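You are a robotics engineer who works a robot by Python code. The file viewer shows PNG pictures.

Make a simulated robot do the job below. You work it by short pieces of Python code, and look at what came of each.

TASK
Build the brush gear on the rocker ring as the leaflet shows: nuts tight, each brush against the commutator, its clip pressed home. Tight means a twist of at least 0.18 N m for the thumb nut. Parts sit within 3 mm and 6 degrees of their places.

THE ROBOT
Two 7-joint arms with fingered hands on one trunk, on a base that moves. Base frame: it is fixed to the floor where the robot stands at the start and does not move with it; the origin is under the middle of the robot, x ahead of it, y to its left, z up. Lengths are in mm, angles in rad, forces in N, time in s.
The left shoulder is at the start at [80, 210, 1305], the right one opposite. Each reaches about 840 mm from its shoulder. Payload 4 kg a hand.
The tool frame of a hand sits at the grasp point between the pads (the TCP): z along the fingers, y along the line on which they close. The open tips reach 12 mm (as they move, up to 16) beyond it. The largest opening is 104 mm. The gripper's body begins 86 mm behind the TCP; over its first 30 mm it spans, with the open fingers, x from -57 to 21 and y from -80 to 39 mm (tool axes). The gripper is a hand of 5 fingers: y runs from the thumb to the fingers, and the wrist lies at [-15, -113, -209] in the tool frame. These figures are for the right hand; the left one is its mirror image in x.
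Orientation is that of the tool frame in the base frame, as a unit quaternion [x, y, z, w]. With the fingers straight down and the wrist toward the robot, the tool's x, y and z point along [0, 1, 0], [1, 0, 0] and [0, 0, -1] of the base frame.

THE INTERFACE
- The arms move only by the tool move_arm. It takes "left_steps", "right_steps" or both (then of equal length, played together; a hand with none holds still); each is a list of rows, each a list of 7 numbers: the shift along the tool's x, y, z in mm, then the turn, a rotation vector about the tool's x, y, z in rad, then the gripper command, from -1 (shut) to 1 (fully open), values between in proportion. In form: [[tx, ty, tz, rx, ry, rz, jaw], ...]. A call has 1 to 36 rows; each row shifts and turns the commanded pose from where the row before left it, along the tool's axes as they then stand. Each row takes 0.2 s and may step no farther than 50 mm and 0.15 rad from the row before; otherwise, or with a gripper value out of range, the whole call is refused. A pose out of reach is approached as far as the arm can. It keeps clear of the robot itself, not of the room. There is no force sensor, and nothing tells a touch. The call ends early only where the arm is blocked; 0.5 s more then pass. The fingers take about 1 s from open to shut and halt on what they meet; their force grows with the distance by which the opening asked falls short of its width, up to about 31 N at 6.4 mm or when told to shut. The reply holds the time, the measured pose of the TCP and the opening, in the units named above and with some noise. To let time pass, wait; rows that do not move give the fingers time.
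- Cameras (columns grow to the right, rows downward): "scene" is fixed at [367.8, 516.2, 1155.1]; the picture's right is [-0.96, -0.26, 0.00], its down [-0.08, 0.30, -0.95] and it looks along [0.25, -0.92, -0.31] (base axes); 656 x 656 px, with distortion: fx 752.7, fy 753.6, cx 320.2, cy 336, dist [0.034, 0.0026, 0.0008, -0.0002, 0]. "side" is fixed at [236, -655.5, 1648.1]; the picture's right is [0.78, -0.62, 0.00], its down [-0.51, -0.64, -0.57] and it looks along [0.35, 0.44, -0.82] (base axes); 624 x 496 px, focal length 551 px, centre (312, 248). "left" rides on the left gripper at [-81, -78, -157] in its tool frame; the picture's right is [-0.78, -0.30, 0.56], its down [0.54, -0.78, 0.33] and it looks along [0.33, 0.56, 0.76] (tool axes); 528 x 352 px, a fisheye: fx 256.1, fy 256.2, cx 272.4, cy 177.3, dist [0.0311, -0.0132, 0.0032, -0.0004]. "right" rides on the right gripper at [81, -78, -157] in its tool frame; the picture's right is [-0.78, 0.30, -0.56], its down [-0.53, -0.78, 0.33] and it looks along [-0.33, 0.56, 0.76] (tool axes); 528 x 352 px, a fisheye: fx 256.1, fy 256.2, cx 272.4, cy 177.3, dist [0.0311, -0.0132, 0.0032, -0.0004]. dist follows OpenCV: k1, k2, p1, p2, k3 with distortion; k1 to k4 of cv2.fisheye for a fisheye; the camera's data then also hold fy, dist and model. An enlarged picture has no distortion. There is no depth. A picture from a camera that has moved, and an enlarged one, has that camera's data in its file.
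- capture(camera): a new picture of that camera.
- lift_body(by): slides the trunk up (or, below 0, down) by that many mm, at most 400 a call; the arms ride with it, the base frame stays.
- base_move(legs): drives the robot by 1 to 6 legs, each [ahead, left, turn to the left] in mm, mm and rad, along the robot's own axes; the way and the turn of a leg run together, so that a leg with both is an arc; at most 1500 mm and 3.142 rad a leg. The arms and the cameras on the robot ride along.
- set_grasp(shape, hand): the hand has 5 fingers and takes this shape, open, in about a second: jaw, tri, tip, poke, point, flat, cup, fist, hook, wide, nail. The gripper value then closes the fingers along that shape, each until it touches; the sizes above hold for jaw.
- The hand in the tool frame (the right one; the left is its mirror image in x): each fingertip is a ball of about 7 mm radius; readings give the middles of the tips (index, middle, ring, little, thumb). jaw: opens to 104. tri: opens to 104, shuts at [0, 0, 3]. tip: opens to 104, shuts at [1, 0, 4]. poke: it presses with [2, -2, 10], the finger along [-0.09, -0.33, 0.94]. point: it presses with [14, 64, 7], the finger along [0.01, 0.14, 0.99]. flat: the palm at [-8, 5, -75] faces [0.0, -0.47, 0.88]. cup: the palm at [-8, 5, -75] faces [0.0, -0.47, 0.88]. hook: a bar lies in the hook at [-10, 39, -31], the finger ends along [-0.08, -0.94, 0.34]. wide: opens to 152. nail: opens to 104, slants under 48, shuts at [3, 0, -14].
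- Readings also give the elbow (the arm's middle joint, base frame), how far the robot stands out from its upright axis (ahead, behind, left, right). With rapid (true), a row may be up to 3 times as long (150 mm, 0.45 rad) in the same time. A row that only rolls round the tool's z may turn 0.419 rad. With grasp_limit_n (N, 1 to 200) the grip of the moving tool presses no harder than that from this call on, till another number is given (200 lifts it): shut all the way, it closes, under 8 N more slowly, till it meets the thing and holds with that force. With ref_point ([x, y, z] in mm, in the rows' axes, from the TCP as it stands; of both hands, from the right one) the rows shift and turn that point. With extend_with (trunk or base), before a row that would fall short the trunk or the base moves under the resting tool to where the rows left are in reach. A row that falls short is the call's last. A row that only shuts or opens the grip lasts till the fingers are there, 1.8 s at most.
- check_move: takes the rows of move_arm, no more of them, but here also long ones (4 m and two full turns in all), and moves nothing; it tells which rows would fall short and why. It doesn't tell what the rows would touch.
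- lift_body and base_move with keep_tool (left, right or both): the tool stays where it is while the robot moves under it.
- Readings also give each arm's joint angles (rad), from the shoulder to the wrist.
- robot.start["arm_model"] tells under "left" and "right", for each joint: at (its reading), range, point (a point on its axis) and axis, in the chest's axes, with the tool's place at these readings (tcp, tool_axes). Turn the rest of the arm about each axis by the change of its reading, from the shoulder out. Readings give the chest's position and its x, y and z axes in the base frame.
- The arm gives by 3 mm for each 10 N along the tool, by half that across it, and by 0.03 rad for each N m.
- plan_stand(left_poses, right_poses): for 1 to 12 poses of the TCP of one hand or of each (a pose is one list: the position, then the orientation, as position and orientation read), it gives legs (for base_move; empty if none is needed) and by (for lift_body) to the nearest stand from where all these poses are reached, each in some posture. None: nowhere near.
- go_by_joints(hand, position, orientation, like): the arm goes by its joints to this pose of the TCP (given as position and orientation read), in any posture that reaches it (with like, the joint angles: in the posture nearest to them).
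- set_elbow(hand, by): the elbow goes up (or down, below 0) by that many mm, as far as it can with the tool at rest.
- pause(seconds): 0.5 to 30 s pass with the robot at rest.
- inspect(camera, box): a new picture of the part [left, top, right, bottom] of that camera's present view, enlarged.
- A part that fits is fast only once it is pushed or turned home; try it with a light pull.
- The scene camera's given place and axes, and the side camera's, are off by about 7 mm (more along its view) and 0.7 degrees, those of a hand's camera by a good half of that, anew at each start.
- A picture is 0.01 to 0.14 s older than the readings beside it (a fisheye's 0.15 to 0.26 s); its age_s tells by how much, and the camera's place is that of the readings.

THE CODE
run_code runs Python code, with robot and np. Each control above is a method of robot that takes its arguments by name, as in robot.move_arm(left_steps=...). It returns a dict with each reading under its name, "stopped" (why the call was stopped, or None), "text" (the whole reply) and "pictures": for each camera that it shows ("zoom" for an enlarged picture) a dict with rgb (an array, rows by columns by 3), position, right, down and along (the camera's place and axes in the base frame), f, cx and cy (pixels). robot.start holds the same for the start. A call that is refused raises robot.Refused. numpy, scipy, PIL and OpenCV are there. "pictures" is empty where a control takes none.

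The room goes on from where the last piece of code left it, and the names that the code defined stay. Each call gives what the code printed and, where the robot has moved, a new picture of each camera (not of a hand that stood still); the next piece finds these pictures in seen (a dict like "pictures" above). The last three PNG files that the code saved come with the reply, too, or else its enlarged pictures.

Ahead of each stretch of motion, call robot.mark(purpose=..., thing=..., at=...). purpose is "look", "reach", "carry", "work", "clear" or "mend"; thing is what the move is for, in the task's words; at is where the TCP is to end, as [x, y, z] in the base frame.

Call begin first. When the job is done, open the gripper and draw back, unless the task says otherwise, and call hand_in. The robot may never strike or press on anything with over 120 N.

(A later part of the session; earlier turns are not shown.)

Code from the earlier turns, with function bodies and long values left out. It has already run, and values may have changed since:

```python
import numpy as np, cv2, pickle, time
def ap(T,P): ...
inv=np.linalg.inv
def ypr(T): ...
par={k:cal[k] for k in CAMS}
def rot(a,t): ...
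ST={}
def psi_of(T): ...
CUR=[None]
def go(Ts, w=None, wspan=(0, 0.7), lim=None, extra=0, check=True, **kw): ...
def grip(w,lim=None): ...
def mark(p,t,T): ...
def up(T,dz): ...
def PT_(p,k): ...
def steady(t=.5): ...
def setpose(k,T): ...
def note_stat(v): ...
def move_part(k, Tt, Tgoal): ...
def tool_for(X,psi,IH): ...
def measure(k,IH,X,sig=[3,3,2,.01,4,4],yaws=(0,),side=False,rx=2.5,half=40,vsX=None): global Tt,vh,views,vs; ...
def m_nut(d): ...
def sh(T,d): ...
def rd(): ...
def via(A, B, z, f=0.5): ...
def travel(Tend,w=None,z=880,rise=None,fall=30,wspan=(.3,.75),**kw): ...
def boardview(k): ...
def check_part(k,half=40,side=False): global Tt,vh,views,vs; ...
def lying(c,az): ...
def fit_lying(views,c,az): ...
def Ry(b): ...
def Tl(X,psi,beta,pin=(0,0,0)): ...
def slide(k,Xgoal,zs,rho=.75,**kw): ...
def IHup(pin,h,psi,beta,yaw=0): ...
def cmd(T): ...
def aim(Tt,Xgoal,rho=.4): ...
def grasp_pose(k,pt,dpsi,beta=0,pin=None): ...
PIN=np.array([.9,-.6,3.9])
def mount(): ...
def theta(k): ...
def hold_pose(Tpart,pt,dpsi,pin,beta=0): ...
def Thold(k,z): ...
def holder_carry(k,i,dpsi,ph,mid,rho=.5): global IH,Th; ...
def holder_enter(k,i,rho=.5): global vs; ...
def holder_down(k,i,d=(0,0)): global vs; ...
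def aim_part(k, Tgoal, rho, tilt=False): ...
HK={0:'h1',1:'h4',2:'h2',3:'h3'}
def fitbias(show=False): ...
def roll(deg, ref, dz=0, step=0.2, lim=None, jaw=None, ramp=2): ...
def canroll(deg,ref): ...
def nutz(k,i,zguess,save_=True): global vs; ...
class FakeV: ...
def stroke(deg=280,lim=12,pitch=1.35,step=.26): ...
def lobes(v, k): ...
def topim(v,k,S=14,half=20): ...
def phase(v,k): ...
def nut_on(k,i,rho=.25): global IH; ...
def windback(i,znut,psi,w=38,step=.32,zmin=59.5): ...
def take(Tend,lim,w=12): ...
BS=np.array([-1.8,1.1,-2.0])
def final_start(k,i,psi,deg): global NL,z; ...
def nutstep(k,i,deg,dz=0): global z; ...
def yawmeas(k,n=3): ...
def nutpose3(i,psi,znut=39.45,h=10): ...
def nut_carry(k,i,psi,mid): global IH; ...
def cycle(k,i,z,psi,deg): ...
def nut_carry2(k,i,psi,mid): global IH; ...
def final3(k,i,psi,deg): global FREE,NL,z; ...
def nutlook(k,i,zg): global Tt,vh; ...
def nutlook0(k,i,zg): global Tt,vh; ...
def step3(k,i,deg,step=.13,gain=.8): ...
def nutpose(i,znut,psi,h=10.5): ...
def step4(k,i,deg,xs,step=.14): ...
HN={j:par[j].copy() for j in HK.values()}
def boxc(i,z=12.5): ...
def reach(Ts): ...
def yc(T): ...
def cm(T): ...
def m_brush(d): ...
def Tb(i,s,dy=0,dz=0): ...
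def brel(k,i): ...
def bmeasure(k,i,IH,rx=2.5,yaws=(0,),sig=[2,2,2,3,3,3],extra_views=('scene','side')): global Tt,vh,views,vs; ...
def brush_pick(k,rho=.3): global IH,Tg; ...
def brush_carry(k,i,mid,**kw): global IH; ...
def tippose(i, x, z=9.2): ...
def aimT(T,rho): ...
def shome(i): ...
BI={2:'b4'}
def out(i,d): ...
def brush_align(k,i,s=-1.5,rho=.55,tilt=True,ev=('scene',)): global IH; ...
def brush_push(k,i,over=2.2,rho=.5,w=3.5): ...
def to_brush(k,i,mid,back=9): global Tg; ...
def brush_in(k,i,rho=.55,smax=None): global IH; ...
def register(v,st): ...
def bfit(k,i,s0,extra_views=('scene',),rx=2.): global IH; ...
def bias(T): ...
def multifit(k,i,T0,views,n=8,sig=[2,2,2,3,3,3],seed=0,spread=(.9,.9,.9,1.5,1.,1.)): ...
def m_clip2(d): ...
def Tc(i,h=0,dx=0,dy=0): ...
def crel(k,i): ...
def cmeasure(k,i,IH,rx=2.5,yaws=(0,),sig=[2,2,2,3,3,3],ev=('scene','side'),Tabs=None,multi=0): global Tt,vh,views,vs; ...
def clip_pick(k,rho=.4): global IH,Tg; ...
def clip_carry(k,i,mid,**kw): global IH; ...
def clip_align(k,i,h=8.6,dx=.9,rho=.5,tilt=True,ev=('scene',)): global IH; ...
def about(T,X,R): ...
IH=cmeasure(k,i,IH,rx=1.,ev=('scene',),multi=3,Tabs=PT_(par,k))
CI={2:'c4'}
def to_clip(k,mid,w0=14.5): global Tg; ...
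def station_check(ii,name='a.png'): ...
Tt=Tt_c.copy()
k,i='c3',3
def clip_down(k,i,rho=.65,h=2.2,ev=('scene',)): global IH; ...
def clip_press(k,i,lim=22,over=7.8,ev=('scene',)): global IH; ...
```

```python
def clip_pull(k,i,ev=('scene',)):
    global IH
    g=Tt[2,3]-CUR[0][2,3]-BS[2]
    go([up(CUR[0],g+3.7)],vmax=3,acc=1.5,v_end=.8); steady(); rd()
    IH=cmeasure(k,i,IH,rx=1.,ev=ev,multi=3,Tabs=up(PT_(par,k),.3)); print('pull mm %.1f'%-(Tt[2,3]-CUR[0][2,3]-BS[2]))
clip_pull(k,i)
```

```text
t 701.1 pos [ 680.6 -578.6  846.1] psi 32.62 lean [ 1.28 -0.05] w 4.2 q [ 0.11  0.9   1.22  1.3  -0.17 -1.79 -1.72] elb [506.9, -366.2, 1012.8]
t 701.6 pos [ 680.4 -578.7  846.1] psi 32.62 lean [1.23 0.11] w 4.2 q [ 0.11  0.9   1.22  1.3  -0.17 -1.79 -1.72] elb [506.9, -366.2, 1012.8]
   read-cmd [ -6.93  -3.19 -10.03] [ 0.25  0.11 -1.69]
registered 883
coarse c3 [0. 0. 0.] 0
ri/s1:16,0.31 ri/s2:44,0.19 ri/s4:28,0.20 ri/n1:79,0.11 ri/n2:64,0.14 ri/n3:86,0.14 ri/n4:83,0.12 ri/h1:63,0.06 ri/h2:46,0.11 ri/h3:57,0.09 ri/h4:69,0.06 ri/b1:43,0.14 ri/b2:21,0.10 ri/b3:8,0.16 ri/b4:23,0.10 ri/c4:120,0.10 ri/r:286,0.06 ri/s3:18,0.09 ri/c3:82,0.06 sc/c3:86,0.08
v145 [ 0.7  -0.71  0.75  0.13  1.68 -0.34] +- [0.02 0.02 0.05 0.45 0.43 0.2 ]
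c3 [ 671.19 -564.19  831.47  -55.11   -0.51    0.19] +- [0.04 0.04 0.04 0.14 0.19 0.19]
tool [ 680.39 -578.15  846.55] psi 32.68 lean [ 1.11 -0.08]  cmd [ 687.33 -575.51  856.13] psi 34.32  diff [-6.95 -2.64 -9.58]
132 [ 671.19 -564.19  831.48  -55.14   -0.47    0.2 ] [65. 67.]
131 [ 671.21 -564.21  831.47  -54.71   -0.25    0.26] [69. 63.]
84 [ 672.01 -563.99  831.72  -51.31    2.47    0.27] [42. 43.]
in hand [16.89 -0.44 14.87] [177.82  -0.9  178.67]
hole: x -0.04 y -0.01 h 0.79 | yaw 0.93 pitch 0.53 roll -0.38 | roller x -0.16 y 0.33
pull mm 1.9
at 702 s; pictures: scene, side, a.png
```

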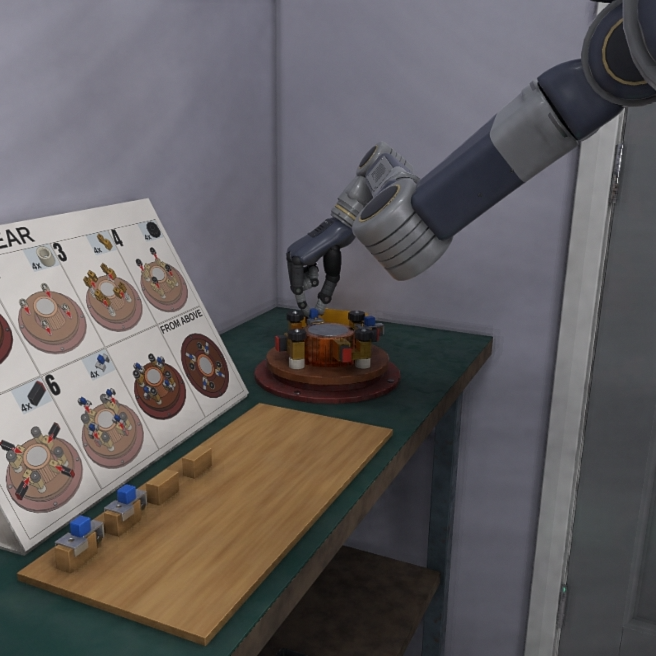

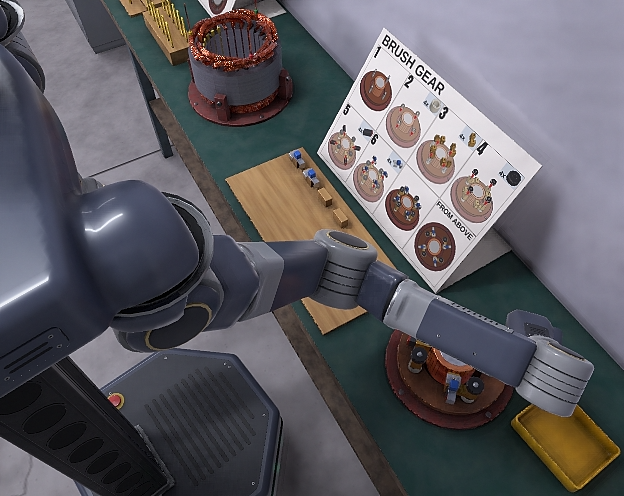

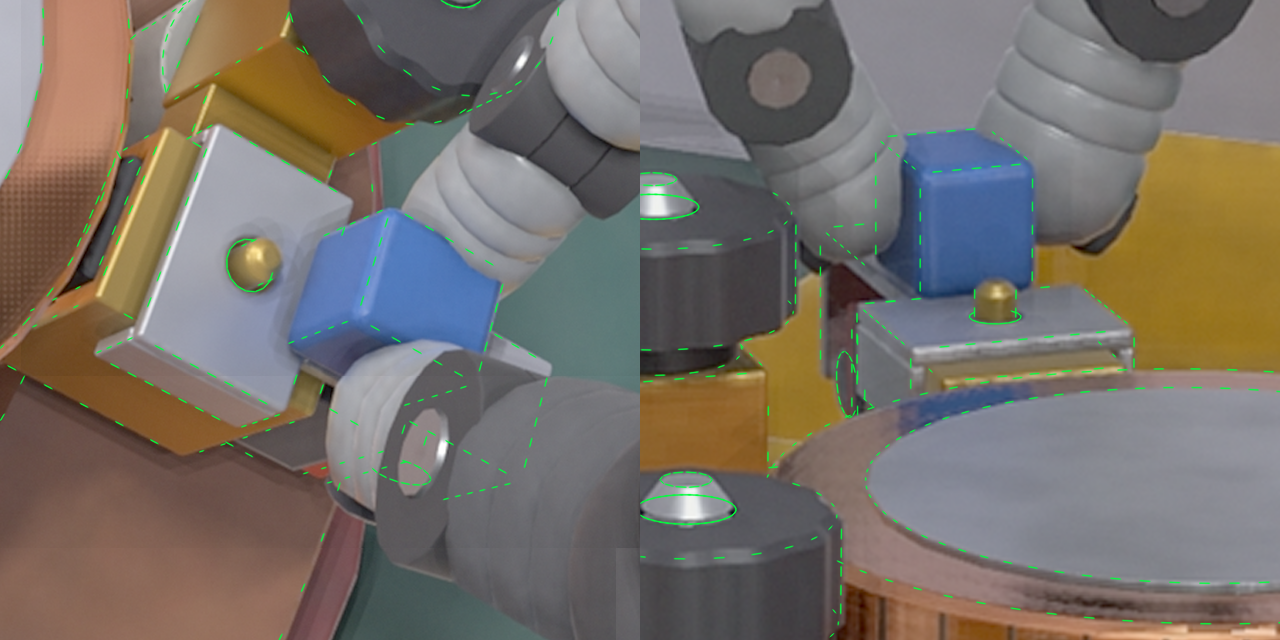

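```python
CI[3]='c3'
BS[:]=[-3.5,-1.5,-6.9]
to_clip('c2',[Tl([680,-330,890],12,0,PIN)])
Tt_c=Tt.copy(); station_check([2,3],'b.png'); Tt=Tt_c.copy()
```

```text
t 702.7 pos [ 680.9 -578.4  848.7] psi 32.52 lean [ 1.22 -0.15] w 12.2 q [ 0.11  0.9   1.22  1.3  -0.17 -1.79 -1.72] elb [507.8, -366.6, 1015.0]
tips [[1.6, 13.6, 4.7], [-8.8, -2.0, -57.1], [-24.8, -5.2, -64.3], [-37.5, -7.2, -70.4], [-0.3, -16.3, 2.9]]
t 707.9 pos [712.7 -59.2 830.5] psi -9.08 lean [-0.09 -0.07] w 23.2 q [-1.4   1.    1.39  1.22 -1.26 -0.94  0.47] elb [299.4, -109.2, 1040.8]
t 708.4 pos [712.8 -59.4 830.4] psi -9.08 lean [-0.09 -0.07] w 23.2 q [-1.4   1.    1.39  1.22 -1.26 -0.94  0.47] elb [299.4, -109.2, 1040.8]
ri/s2:8,0.10 ri/n1:20,0.08 ri/h4:16,0.12 ri/c1:131,0.08 ri/c3:6,0.09 ri/r:45,0.12 ri/c2:110,0.09 sc/c2:133,0.06
v146 [-0.52  1.41 -0.12 -0.89  3.99 -0.06] +- [0.07 0.03 0.16 0.42 1.06 0.27]
c2 [712.11 -43.08 790.14 -99.07] +- [0.05 0.07 0.05 0.1 ]
tool [711.2  -59.24 830.81] psi -9.12 lean [-0.37 -0.22]  cmd [703.31 -55.81 833.95] psi -7.57  diff [ 7.9  -3.42 -3.14]
   read-cmd [ 9.49 -3.59 -3.55] [-0.08  0.09 -1.51]
moved [ 0.05 -0.03 -0.01  0.1 ]
station 2 holder yaw off -0.37 z 13.66 brush nose radius 41.01
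nose: depth 25.81  y 1.09  z -0.62 | yaw -1.59 pitch -0.09 roll -1.02
hole: x -0.06 y 0.02 h 0.73 | yaw 1.02 pitch -0.16 roll 0.30 | roller x -0.03 y 0.55
   clip vs nominal [-0.07  0.12  0.53] [ 0.65 -0.11  0.07]
station 3 holder yaw off -1.95 z 13.82 brush nose radius 40.03
nose: depth 25.80  y 0.69  z -0.01 | yaw -0.83 pitch 0.50 roll -0.35
hole: x 0.02 y -0.02 h 0.77 | yaw 1.12 pitch 0.09 roll -0.30 | roller x -0.01 y 0.41
   clip vs nominal [-1.06  0.05  0.61] [-0.83 -0.05 -0.37]
at 708 s; pictures: scene, right, side, a.png, b.png
```

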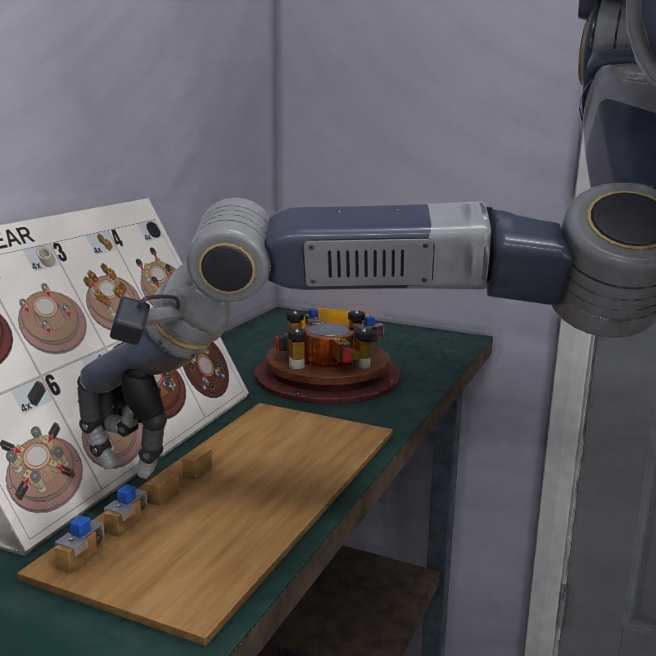

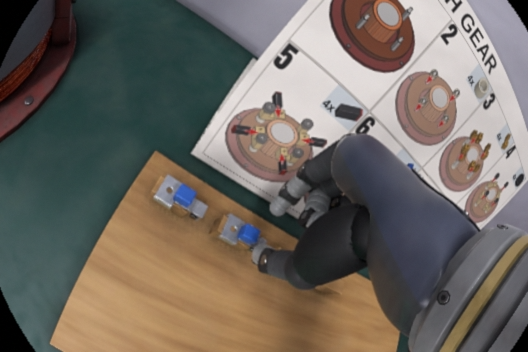

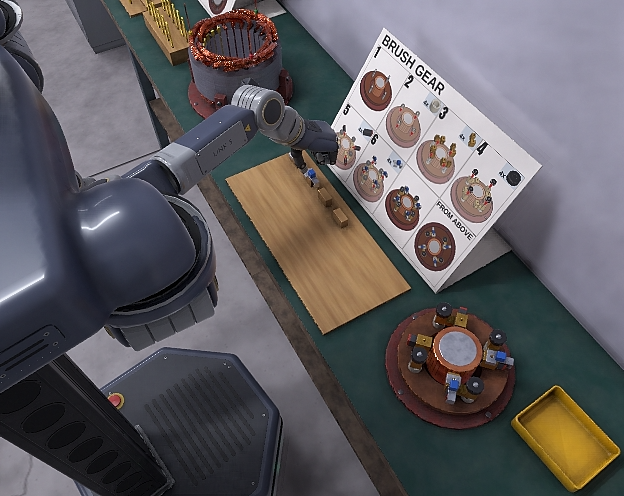

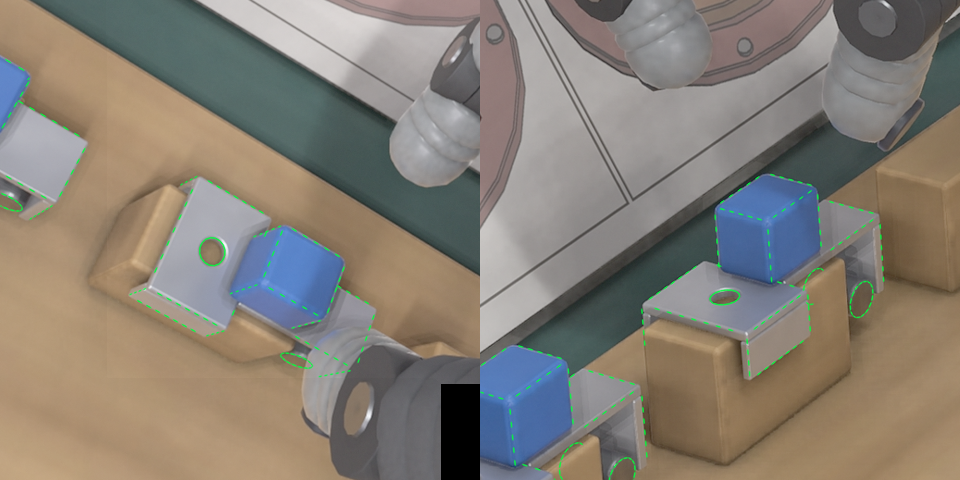

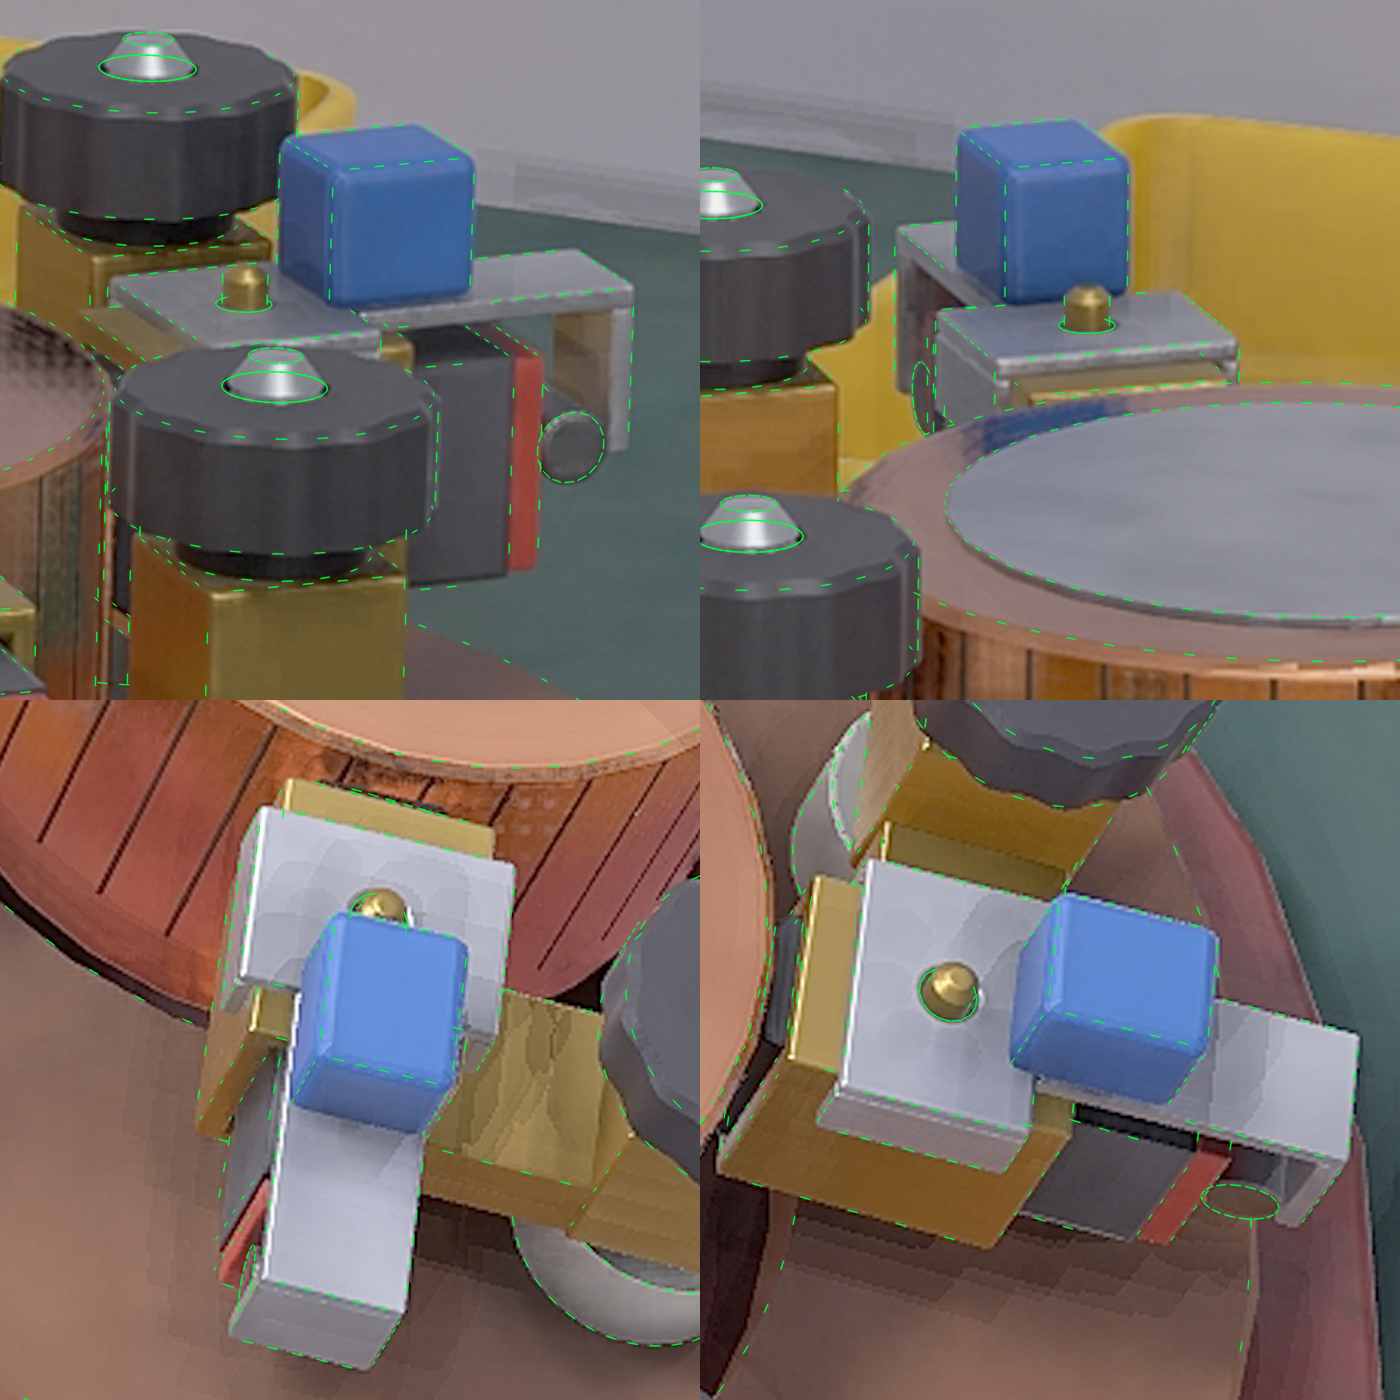

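```python
k,i='c2',0
clip_pick(k)
print(ST['right_width'])
mid=Tl([690,-300,897],62,0,PIN)
Th=Tc(i,21,1.5)@inv(IH)
print(np.round(Th,2), psi_of(Th))
print(reach([up(CUR[0],80),cm(mid),cm(up(Th,36)),cm(Th),cm(Tc(i,-8)@inv(IH))]))
```

```text
t 709.5 pos [710.4 -58.9 805.5] psi -9.08 lean [-0.09 -0.07] w 22.1 q [-1.39  0.96  1.39  1.18 -1.25 -0.9   0.52] elb [301.2, -113.9, 1028.4]
   read-cmd [ 7.46 -3.4  -4.94] [-0.08  0.09 -1.55]
knob in hand [ 1.6  -0.8   4.36]
t 711.0 pos [710.5 -59.  805.9] psi -9.08 lean [-0.09 -0.07] w 5.9 q [-1.39  0.96  1.39  1.18 -1.25 -0.9   0.52] elb [301.2, -113.9, 1028.4]
tips [[2.2, 9.1, 3.3], [-8.2, -4.0, -53.1], [-23.8, -6.9, -60.5], [-35.6, -9.0, -65.9], [0.3, -12.5, 3.2]]
5.9
[[  -0.84   -0.55   -0.    696.68]
 [  -0.55    0.84   -0.   -479.45]
 [   0.      0.     -1.    866.57]
 [   0.      0.      0.      1.  ]] 123.26754325511789
every row is in reach
at 711 s; pictures: scene, right, side
```

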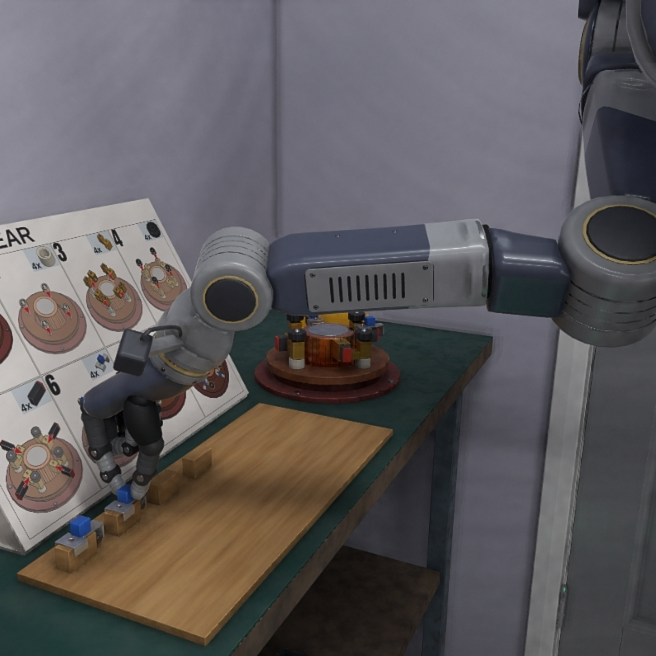

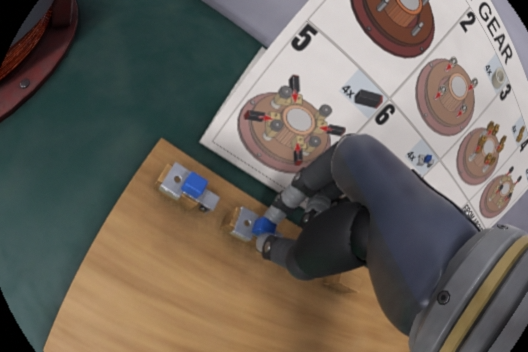

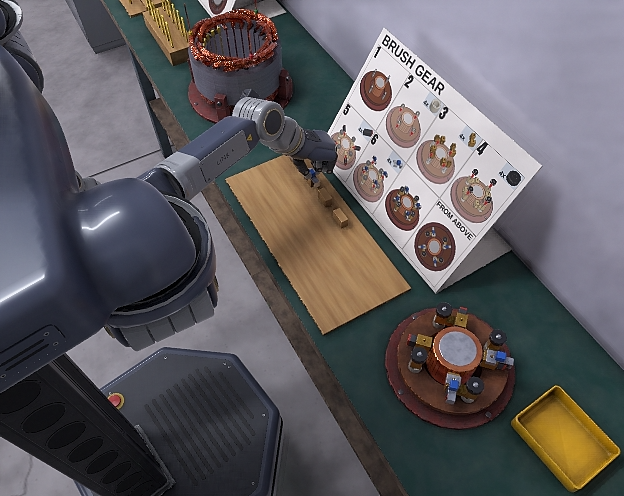

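```python
BS[:]=[-2.8,-1.6,-6.0]
clip_carry(k,i,[mid])
print('true-cmd',Tt[:3,3]-CUR[0][:3,3], BS)
```

```text
t 716.7 pos [ 694.6 -478.5  866. ] psi 122.99 lean [-0.22 -0.07] w 5.9 q [ 0.04  1.37  1.72  0.7  -1.4  -1.95 -2.9 ] elb [575.3, -348.9, 1148.2]
t 717.2 pos [ 694.7 -478.5  866. ] psi 122.99 lean [-0.22 -0.07] w 5.9 q [ 0.04  1.37  1.72  0.7  -1.4  -1.95 -2.9 ] elb [575.3, -348.9, 1148.2]
   read-cmd [-5.26 -1.21 -6.57] [-0.05  0.04 -1.88]
registered 882
coarse c2 [-1.5 -2.  -1. ] 0
ri/s1:13,0.29 ri/s2:32,0.14 ri/s4:22,0.21 ri/n1:75,0.09 ri/n2:79,0.16 ri/n3:85,0.14 ri/n4:76,0.18 ri/h1:54,0.08 ri/h2:47,0.10 ri/h3:44,0.06 ri/h4:67,0.08 ri/b1:23,0.16 ri/b2:21,0.09 ri/b3:26,0.12 ri/b4:34,0.10 ri/c3:120,0.10 ri/c4:121,0.10 ri/r:275,0.08 ri/s3:42,0.13 ri/c2:80,0.07 sc/c2:108,0.06 si/c2:94,0.06
v147 [-0.54 -0.68  1.13  0.69 -1.23 -0.76] +- [0.02 0.03 0.05 0.45 0.47 0.18]
c2 [ 681.61 -488.98  849.86   34.22   -0.35    0.66] +- [0.03 0.03 0.03 0.13 0.19 0.11]
tool [ 695.29 -478.35  865.67] psi 123.00 lean [-0.12 -0.01]  cmd [ 699.96 -477.29  872.57] psi 124.87  diff [-4.67 -1.06 -6.9 ]
in hand [17.23 -1.48 15.84] [178.78  -0.56 179.6 ]
hole: x -1.08 y 0.87 h 19.14 | yaw 0.95 pitch 0.51 roll -0.43 | roller x -1.20 y 1.20
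true-cmd [-4.67 -1.06 -6.9 ] [-2.8 -1.6 -6. ]
at 717 s; pictures: scene, right, side, a.png
```

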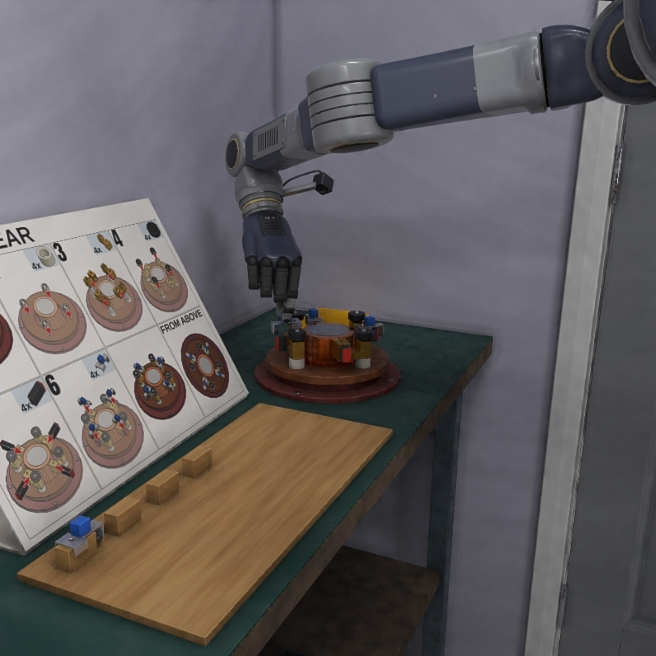

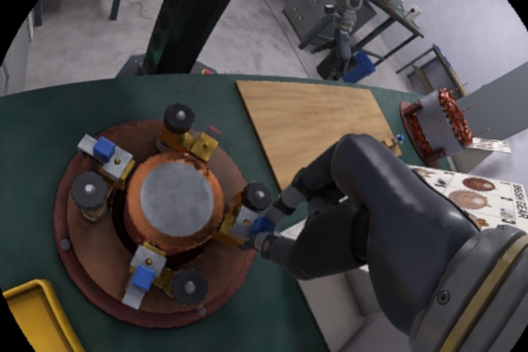

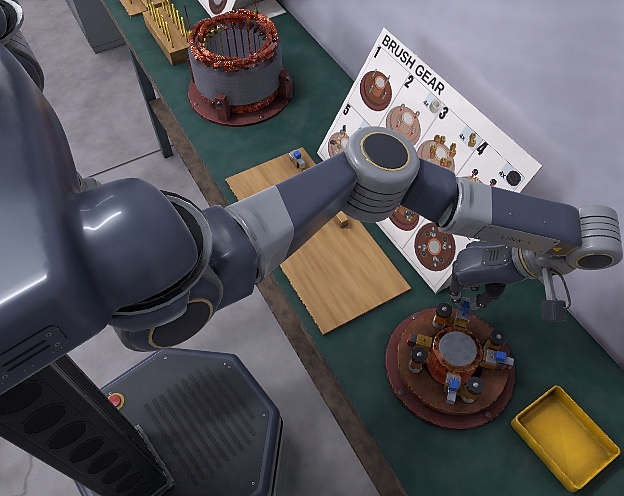

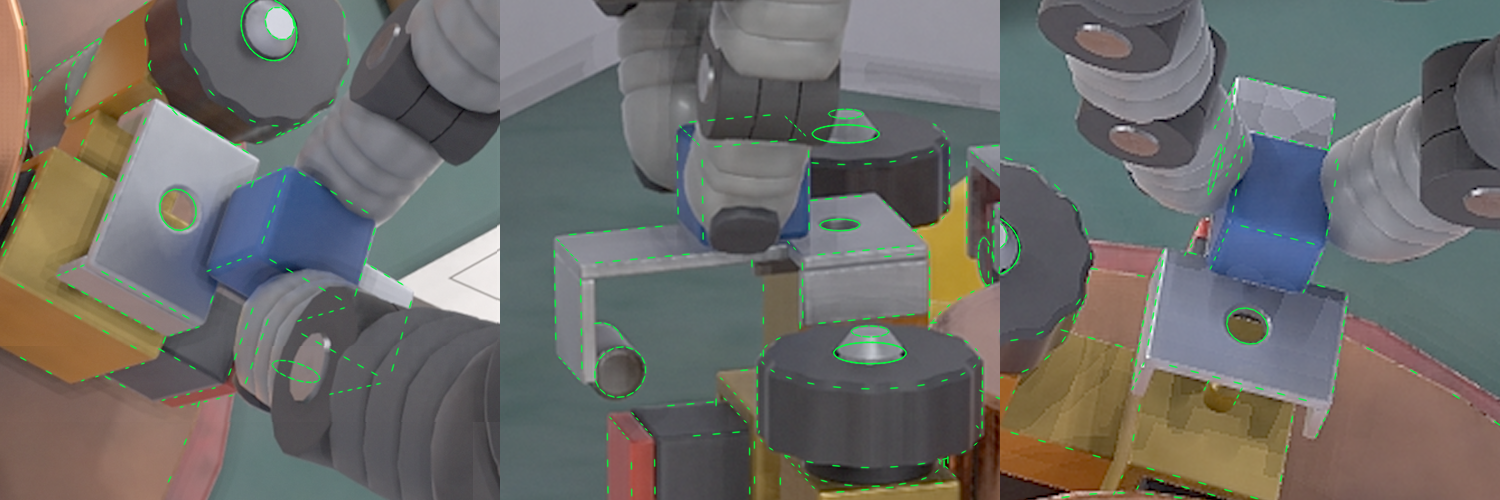

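```python
brel(BI[0],0)
print(ypr(inv(PT_(HN,HK[0]))@PT_(par,HK[0])))
```

```text
nose: depth 25.36  y -0.20  z -0.10 | yaw -0.29 pitch 0.18 roll -0.08
[-2.54  0.16  0.09]
at 717 s; pictures: none, as the robot has not moved
```

```python
BS[:]=[-3.8,-0.8,-6.6]
clip_align(k,i,dx=.8,ev=('scene','side'))
print('true-cmd',Tt[:3,3]-CUR[0][:3,3], bias(CUR[0]))
```

```text
hole: x -1.08 y 0.87 h 19.14 | yaw 0.95 pitch 0.51 roll -0.43 | roller x -1.20 y 1.20
t 718.2 pos [ 698.2 -480.6  854.7] psi 122.52 lean [-0.02  0.47] w 5.9 q [ 0.07  1.35  1.72  0.65 -1.38 -1.93 -2.88] elb [570.9, -357.2, 1143.6]
t 718.7 pos [ 698.2 -480.6  854.7] psi 122.41 lean [0.09 0.5 ] w 5.9 q [ 0.07  1.35  1.72  0.65 -1.38 -1.93 -2.88] elb [570.9, -357.2, 1143.6]
registered 912
coarse c2 [0. 0. 0.] 0
ri/s1:16,0.29 ri/s2:30,0.17 ri/s4:17,0.22 ri/n1:74,0.11 ri/n2:79,0.16 ri/n3:86,0.13 ri/n4:71,0.19 ri/h1:51,0.09 ri/h2:47,0.11 ri/h3:48,0.06 ri/h4:65,0.09 ri/b1:21,0.16 ri/b2:17,0.08 ri/b3:25,0.06 ri/b4:38,0.10 ri/c3:125,0.11 ri/c4:118,0.09 ri/r:286,0.07 ri/s3:44,0.13 ri/c2:78,0.06 sc/c2:87,0.07 si/c2:92,0.07
v148 [ 0.93 -0.    1.02 -0.13 -1.43  0.13] +- [0.02 0.02 0.05 0.42 0.45 0.18]
c2 [ 684.89 -490.07  838.81   33.83   -0.16    0.28] +- [0.03 0.03 0.04 0.13 0.21 0.11]
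tool [ 698.59 -479.72  854.66] psi 122.50 lean [0.18 0.61]  cmd [ 701.91 -477.24  862.03] psi 123.92  diff [-3.32 -2.48 -7.37]
in hand [17.25 -1.49 15.7 ] [178.67  -0.76 179.44]
hole: x 1.09 y -1.85 h 8.10 | yaw 0.56 pitch 0.12 roll -0.25 | roller x 1.06 y -1.65
hole: x 1.09 y -1.85 h 8.10 | yaw 0.56 pitch 0.12 roll -0.25 | roller x 1.06 y -1.65
true-cmd [-3.32 -2.48 -7.37] [-4.25 -1.46 -6.6 ]
at 719 s; pictures: scene, right, side, a.png
```

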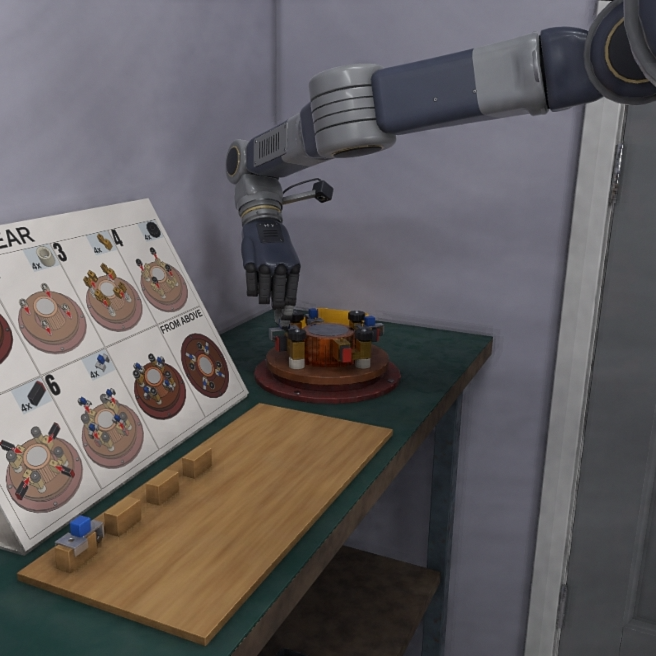

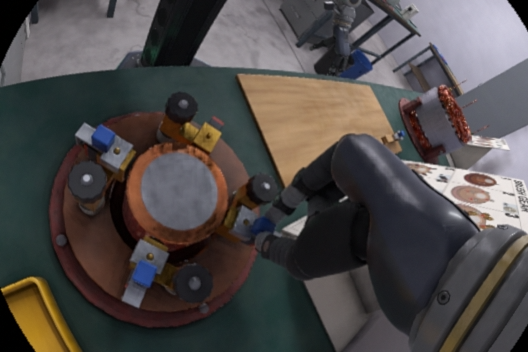

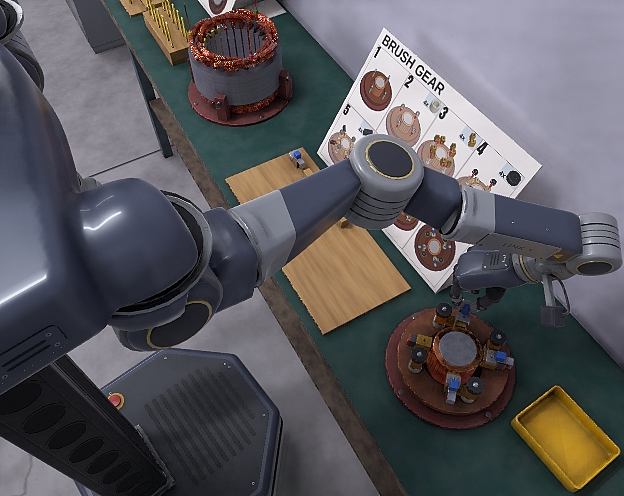

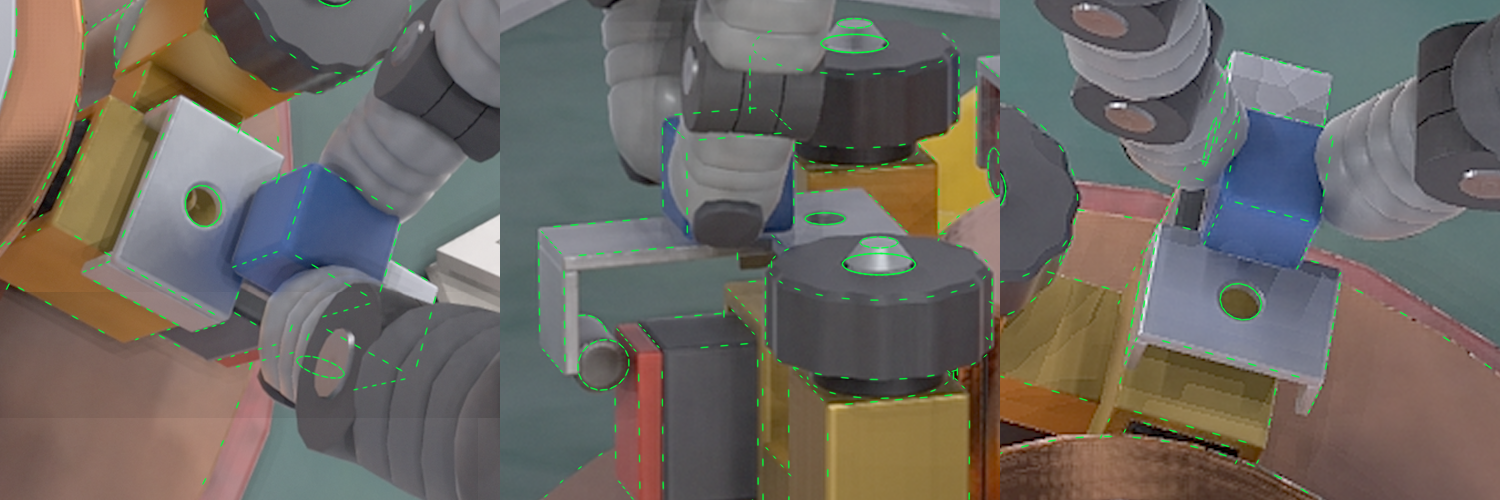

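```python
BS[:]=[-3.6,-1.1,-7.0]
clip_align(k,i,h=7.9,dx=.4,rho=.65,tilt=False,ev=('scene','side'))
print('true-cmd',Tt[:3,3]-CUR[0][:3,3], bias(CUR[0]))
```

```text
hole: x 1.09 y -1.85 h 8.10 | yaw 0.56 pitch 0.12 roll -0.25 | roller x 1.06 y -1.65
t 719.2 pos [ 697.8 -477.8  854.8] psi 121.69 lean [0.06 0.61] w 5.9 q [ 0.07  1.35  1.73  0.67 -1.38 -1.93 -2.87] elb [567.9, -357.3, 1146.0]
t 719.7 pos [ 697.6 -478.1  854.9] psi 121.69 lean [0.06 0.61] w 5.9 q [ 0.07  1.35  1.72  0.67 -1.38 -1.93 -2.87] elb [567.9, -357.3, 1146.0]
registered 918
coarse c2 [0. 0. 0.] 0
ri/s1:15,0.28 ri/s2:31,0.19 ri/s4:19,0.18 ri/n1:75,0.11 ri/n2:79,0.17 ri/n3:85,0.14 ri/n4:74,0.17 ri/h1:51,0.12 ri/h2:48,0.09 ri/h3:47,0.06 ri/h4:66,0.10 ri/b1:21,0.11 ri/b2:18,0.09 ri/b3:25,0.09 ri/b4:35,0.10 ri/c3:120,0.11 ri/c4:120,0.08 ri/r:284,0.07 ri/s3:42,0.14 ri/c2:79,0.09 sc/c2:87,0.06 si/c2:92,0.07
v149 [-0.14 -0.93  0.93  0.36 -2.28 -1.04] +- [0.02 0.02 0.05 0.43 0.47 0.18]
c2 [ 683.51 -488.4   839.44   32.9    -0.37    0.42] +- [0.03 0.03 0.04 0.13 0.21 0.11]
tool [ 697.38 -478.29  855.26] psi 121.66 lean [0.08 0.57]  cmd [ 700.69 -476.49  861.71] psi 123.35  diff [-3.31 -1.8  -6.44]
in hand [17.2  -1.45 15.7 ] [178.76  -0.79 179.2 ]
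hole: x 0.86 y 0.30 h 8.73 | yaw -0.37 pitch 0.26 roll -0.45 | roller x 0.80 y 0.04
hole: x 0.86 y 0.30 h 8.73 | yaw -0.37 pitch 0.26 roll -0.45 | roller x 0.80 y 0.04
true-cmd [-3.31 -1.8  -6.44] [-4.03 -1.73 -7.  ]
at 720 s; pictures: scene, side, a.png
```

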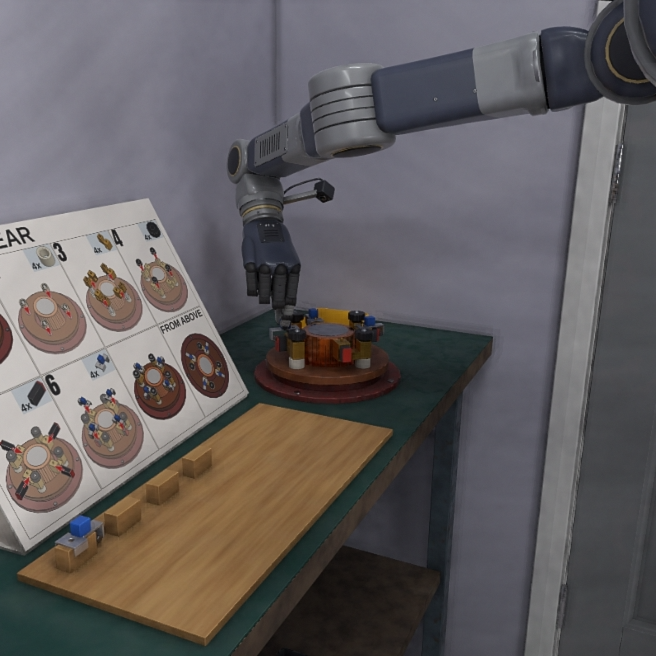

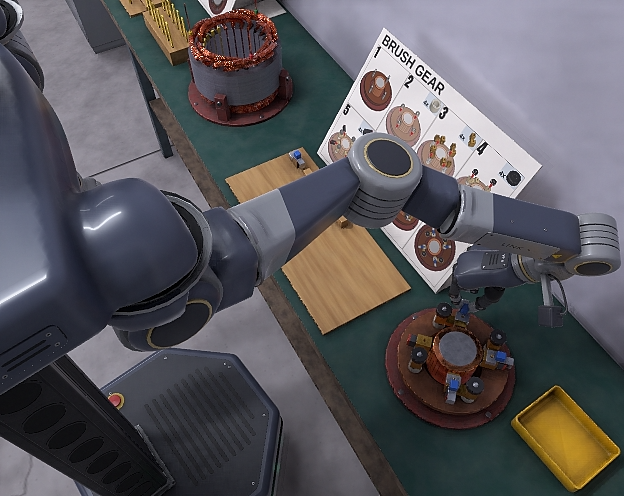

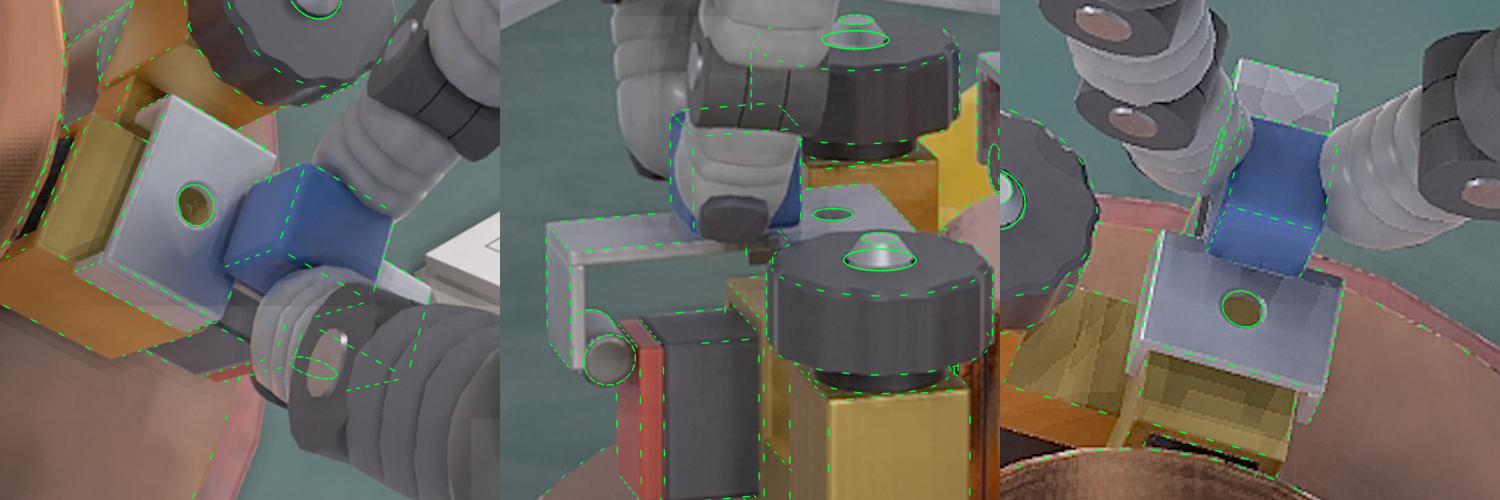

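```python
BS[:]=[-3.1,-1.2,-6.7]
clip_down(k,i,ev=('scene','side'))
print('true-cmd',Tt[:3,3]-CUR[0][:3,3], bias(CUR[0]))
```

```text
hole: x 0.86 y 0.30 h 8.73 | yaw -0.37 pitch 0.26 roll -0.45 | roller x 0.80 y 0.04
t 721.2 pos [ 696.9 -478.4  851.1] psi 122.27 lean [-0.08  0.69] w 6.0 q [ 0.07  1.34  1.72  0.65 -1.37 -1.93 -2.87] elb [568.2, -357.5, 1139.4]
t 721.7 pos [ 697.  -478.5  851.1] psi 122.05 lean [-0.05  0.58] w 6.0 q [ 0.07  1.34  1.72  0.65 -1.37 -1.93 -2.87] elb [570.0, -359.8, 1139.0]
   read-cmd [-3.23 -1.41 -4.17] [-0.04  0.08 -1.67]
registered 906
coarse c2 [ 0.  -0.5  1. ] 0
ri/s1:16,0.27 ri/s2:30,0.16 ri/s4:17,0.22 ri/n1:71,0.11 ri/n2:79,0.16 ri/n3:85,0.13 ri/n4:73,0.18 ri/h1:52,0.12 ri/h2:47,0.09 ri/h3:46,0.06 ri/h4:66,0.09 ri/b1:21,0.12 ri/b2:13,0.23 ri/b3:25,0.09 ri/b4:37,0.10 ri/c3:126,0.11 ri/c4:119,0.08 ri/r:284,0.08 ri/s3:42,0.11 ri/c2:80,0.07 sc/c2:63,0.08 si/c2:92,0.08
v150 [ 0.4  -0.37  0.66 -0.76 -0.63  0.6 ] +- [0.02 0.02 0.05 0.42 0.46 0.18]
c2 [ 683.24 -488.54  835.86   33.64   -0.11    1.41] +- [0.03 0.03 0.05 0.12 0.2  0.13]
tool [ 697.08 -478.04  850.64] psi 122.15 lean [0.03 0.61]  cmd [ 700.23 -477.09  855.27] psi 123.72  diff [-3.15 -0.95 -4.63]
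186 [ 683.25 -488.51  835.89   33.66   -0.29    1.44] [63. 49. 74.]
182 [ 683.29 -488.53  835.95   33.72    0.13    1.65] [66. 50. 67.]
163 [ 683.54 -488.5   836.33   34.82    0.83    1.83] [51. 45. 67.]
in hand [17.37 -1.63 14.63] [178.51  -1.81 179.21]
hole: x 0.58 y 0.35 h 5.17 | yaw 0.39 pitch 1.29 roll -0.38 | roller x 0.28 y 0.43
[[2.2, 9.1, 3.3], [-8.3, -2.2, -58.6], [-25.3, -3.7, -65.8], [-37.0, -6.1, -70.1], [0.8, -11.9, 3.5]] give z 2.1
true-cmd [-3.15 -0.95 -4.63] [-3.54 -1.82 -6.7 ]
at 722 s; pictures: scene, right, side, a.png
```

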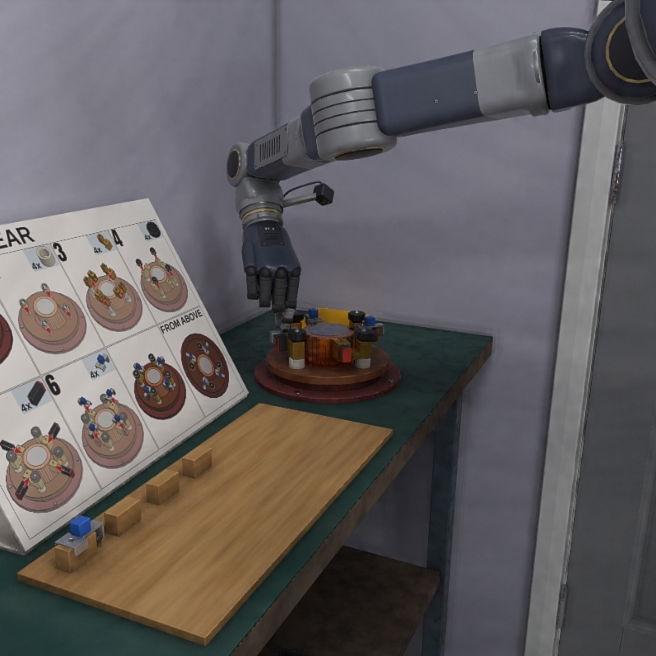

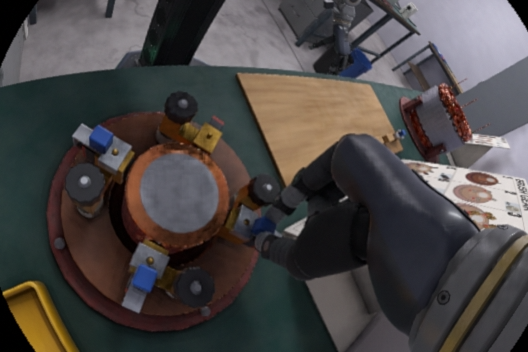

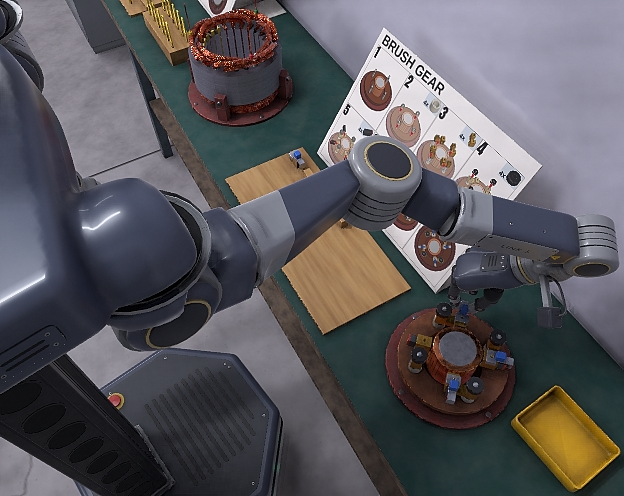

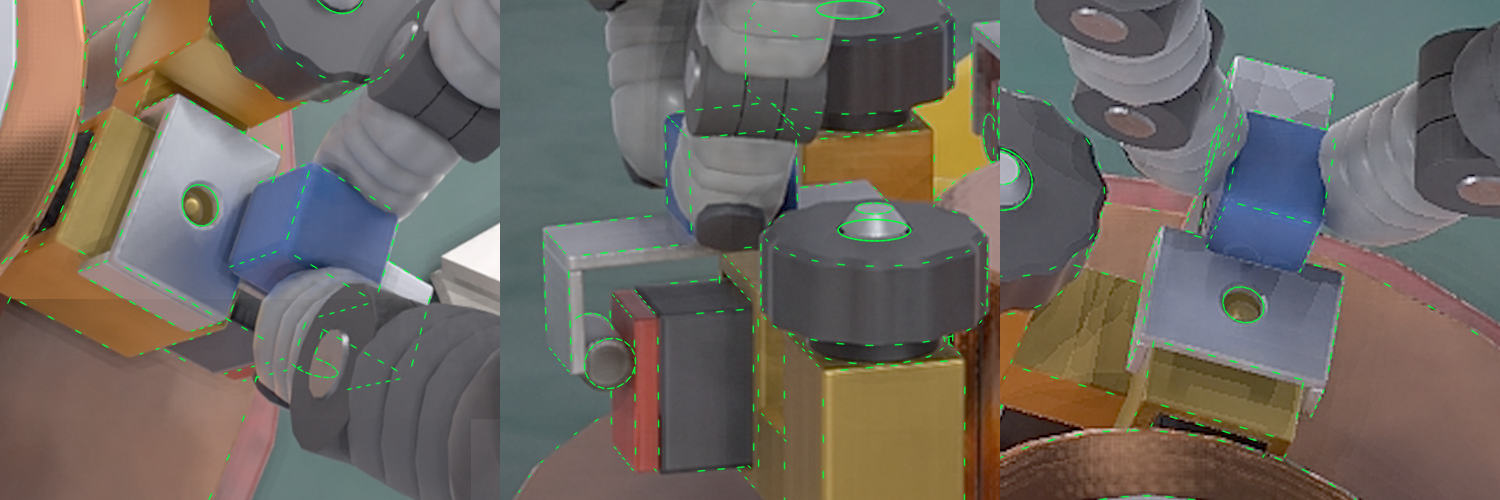

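```python
Tp=PT_(par,k); piv=ap(Tp,[0,0,-12.94])-(Tt[:3,3]-CUR[0][:3,3]); ax=Tp[:3,1]
R=rot(ax,np.radians(-3))
Tn=CUR[0].copy(); Tn[:3,:3]=R@CUR[0][:3,:3]; Tn[:3,3]=piv+R@(CUR[0][:3,3]-piv)
# predicted
Tq=Tp.copy(); p2=ap(Tp,[0,0,-12.94]); Tq[:3,:3]=R@Tp[:3,:3]; Tq[:3,3]=p2+R@(Tp[:3,3]-p2)
Rr=inv(Tc(i))@Tq; print(Rr[:3,3],ypr(Rr)); print(Tn[:3,3]-CUR[0][:3,3]); print(reach([Tn,up(Tn,-12)]))
```

```text
[-0.1   0.34  5.17] [ 0.41 -1.71 -0.38]
[-1.23 -0.81  0.89]
every row is in reach
at 722 s; pictures: scene, side
```

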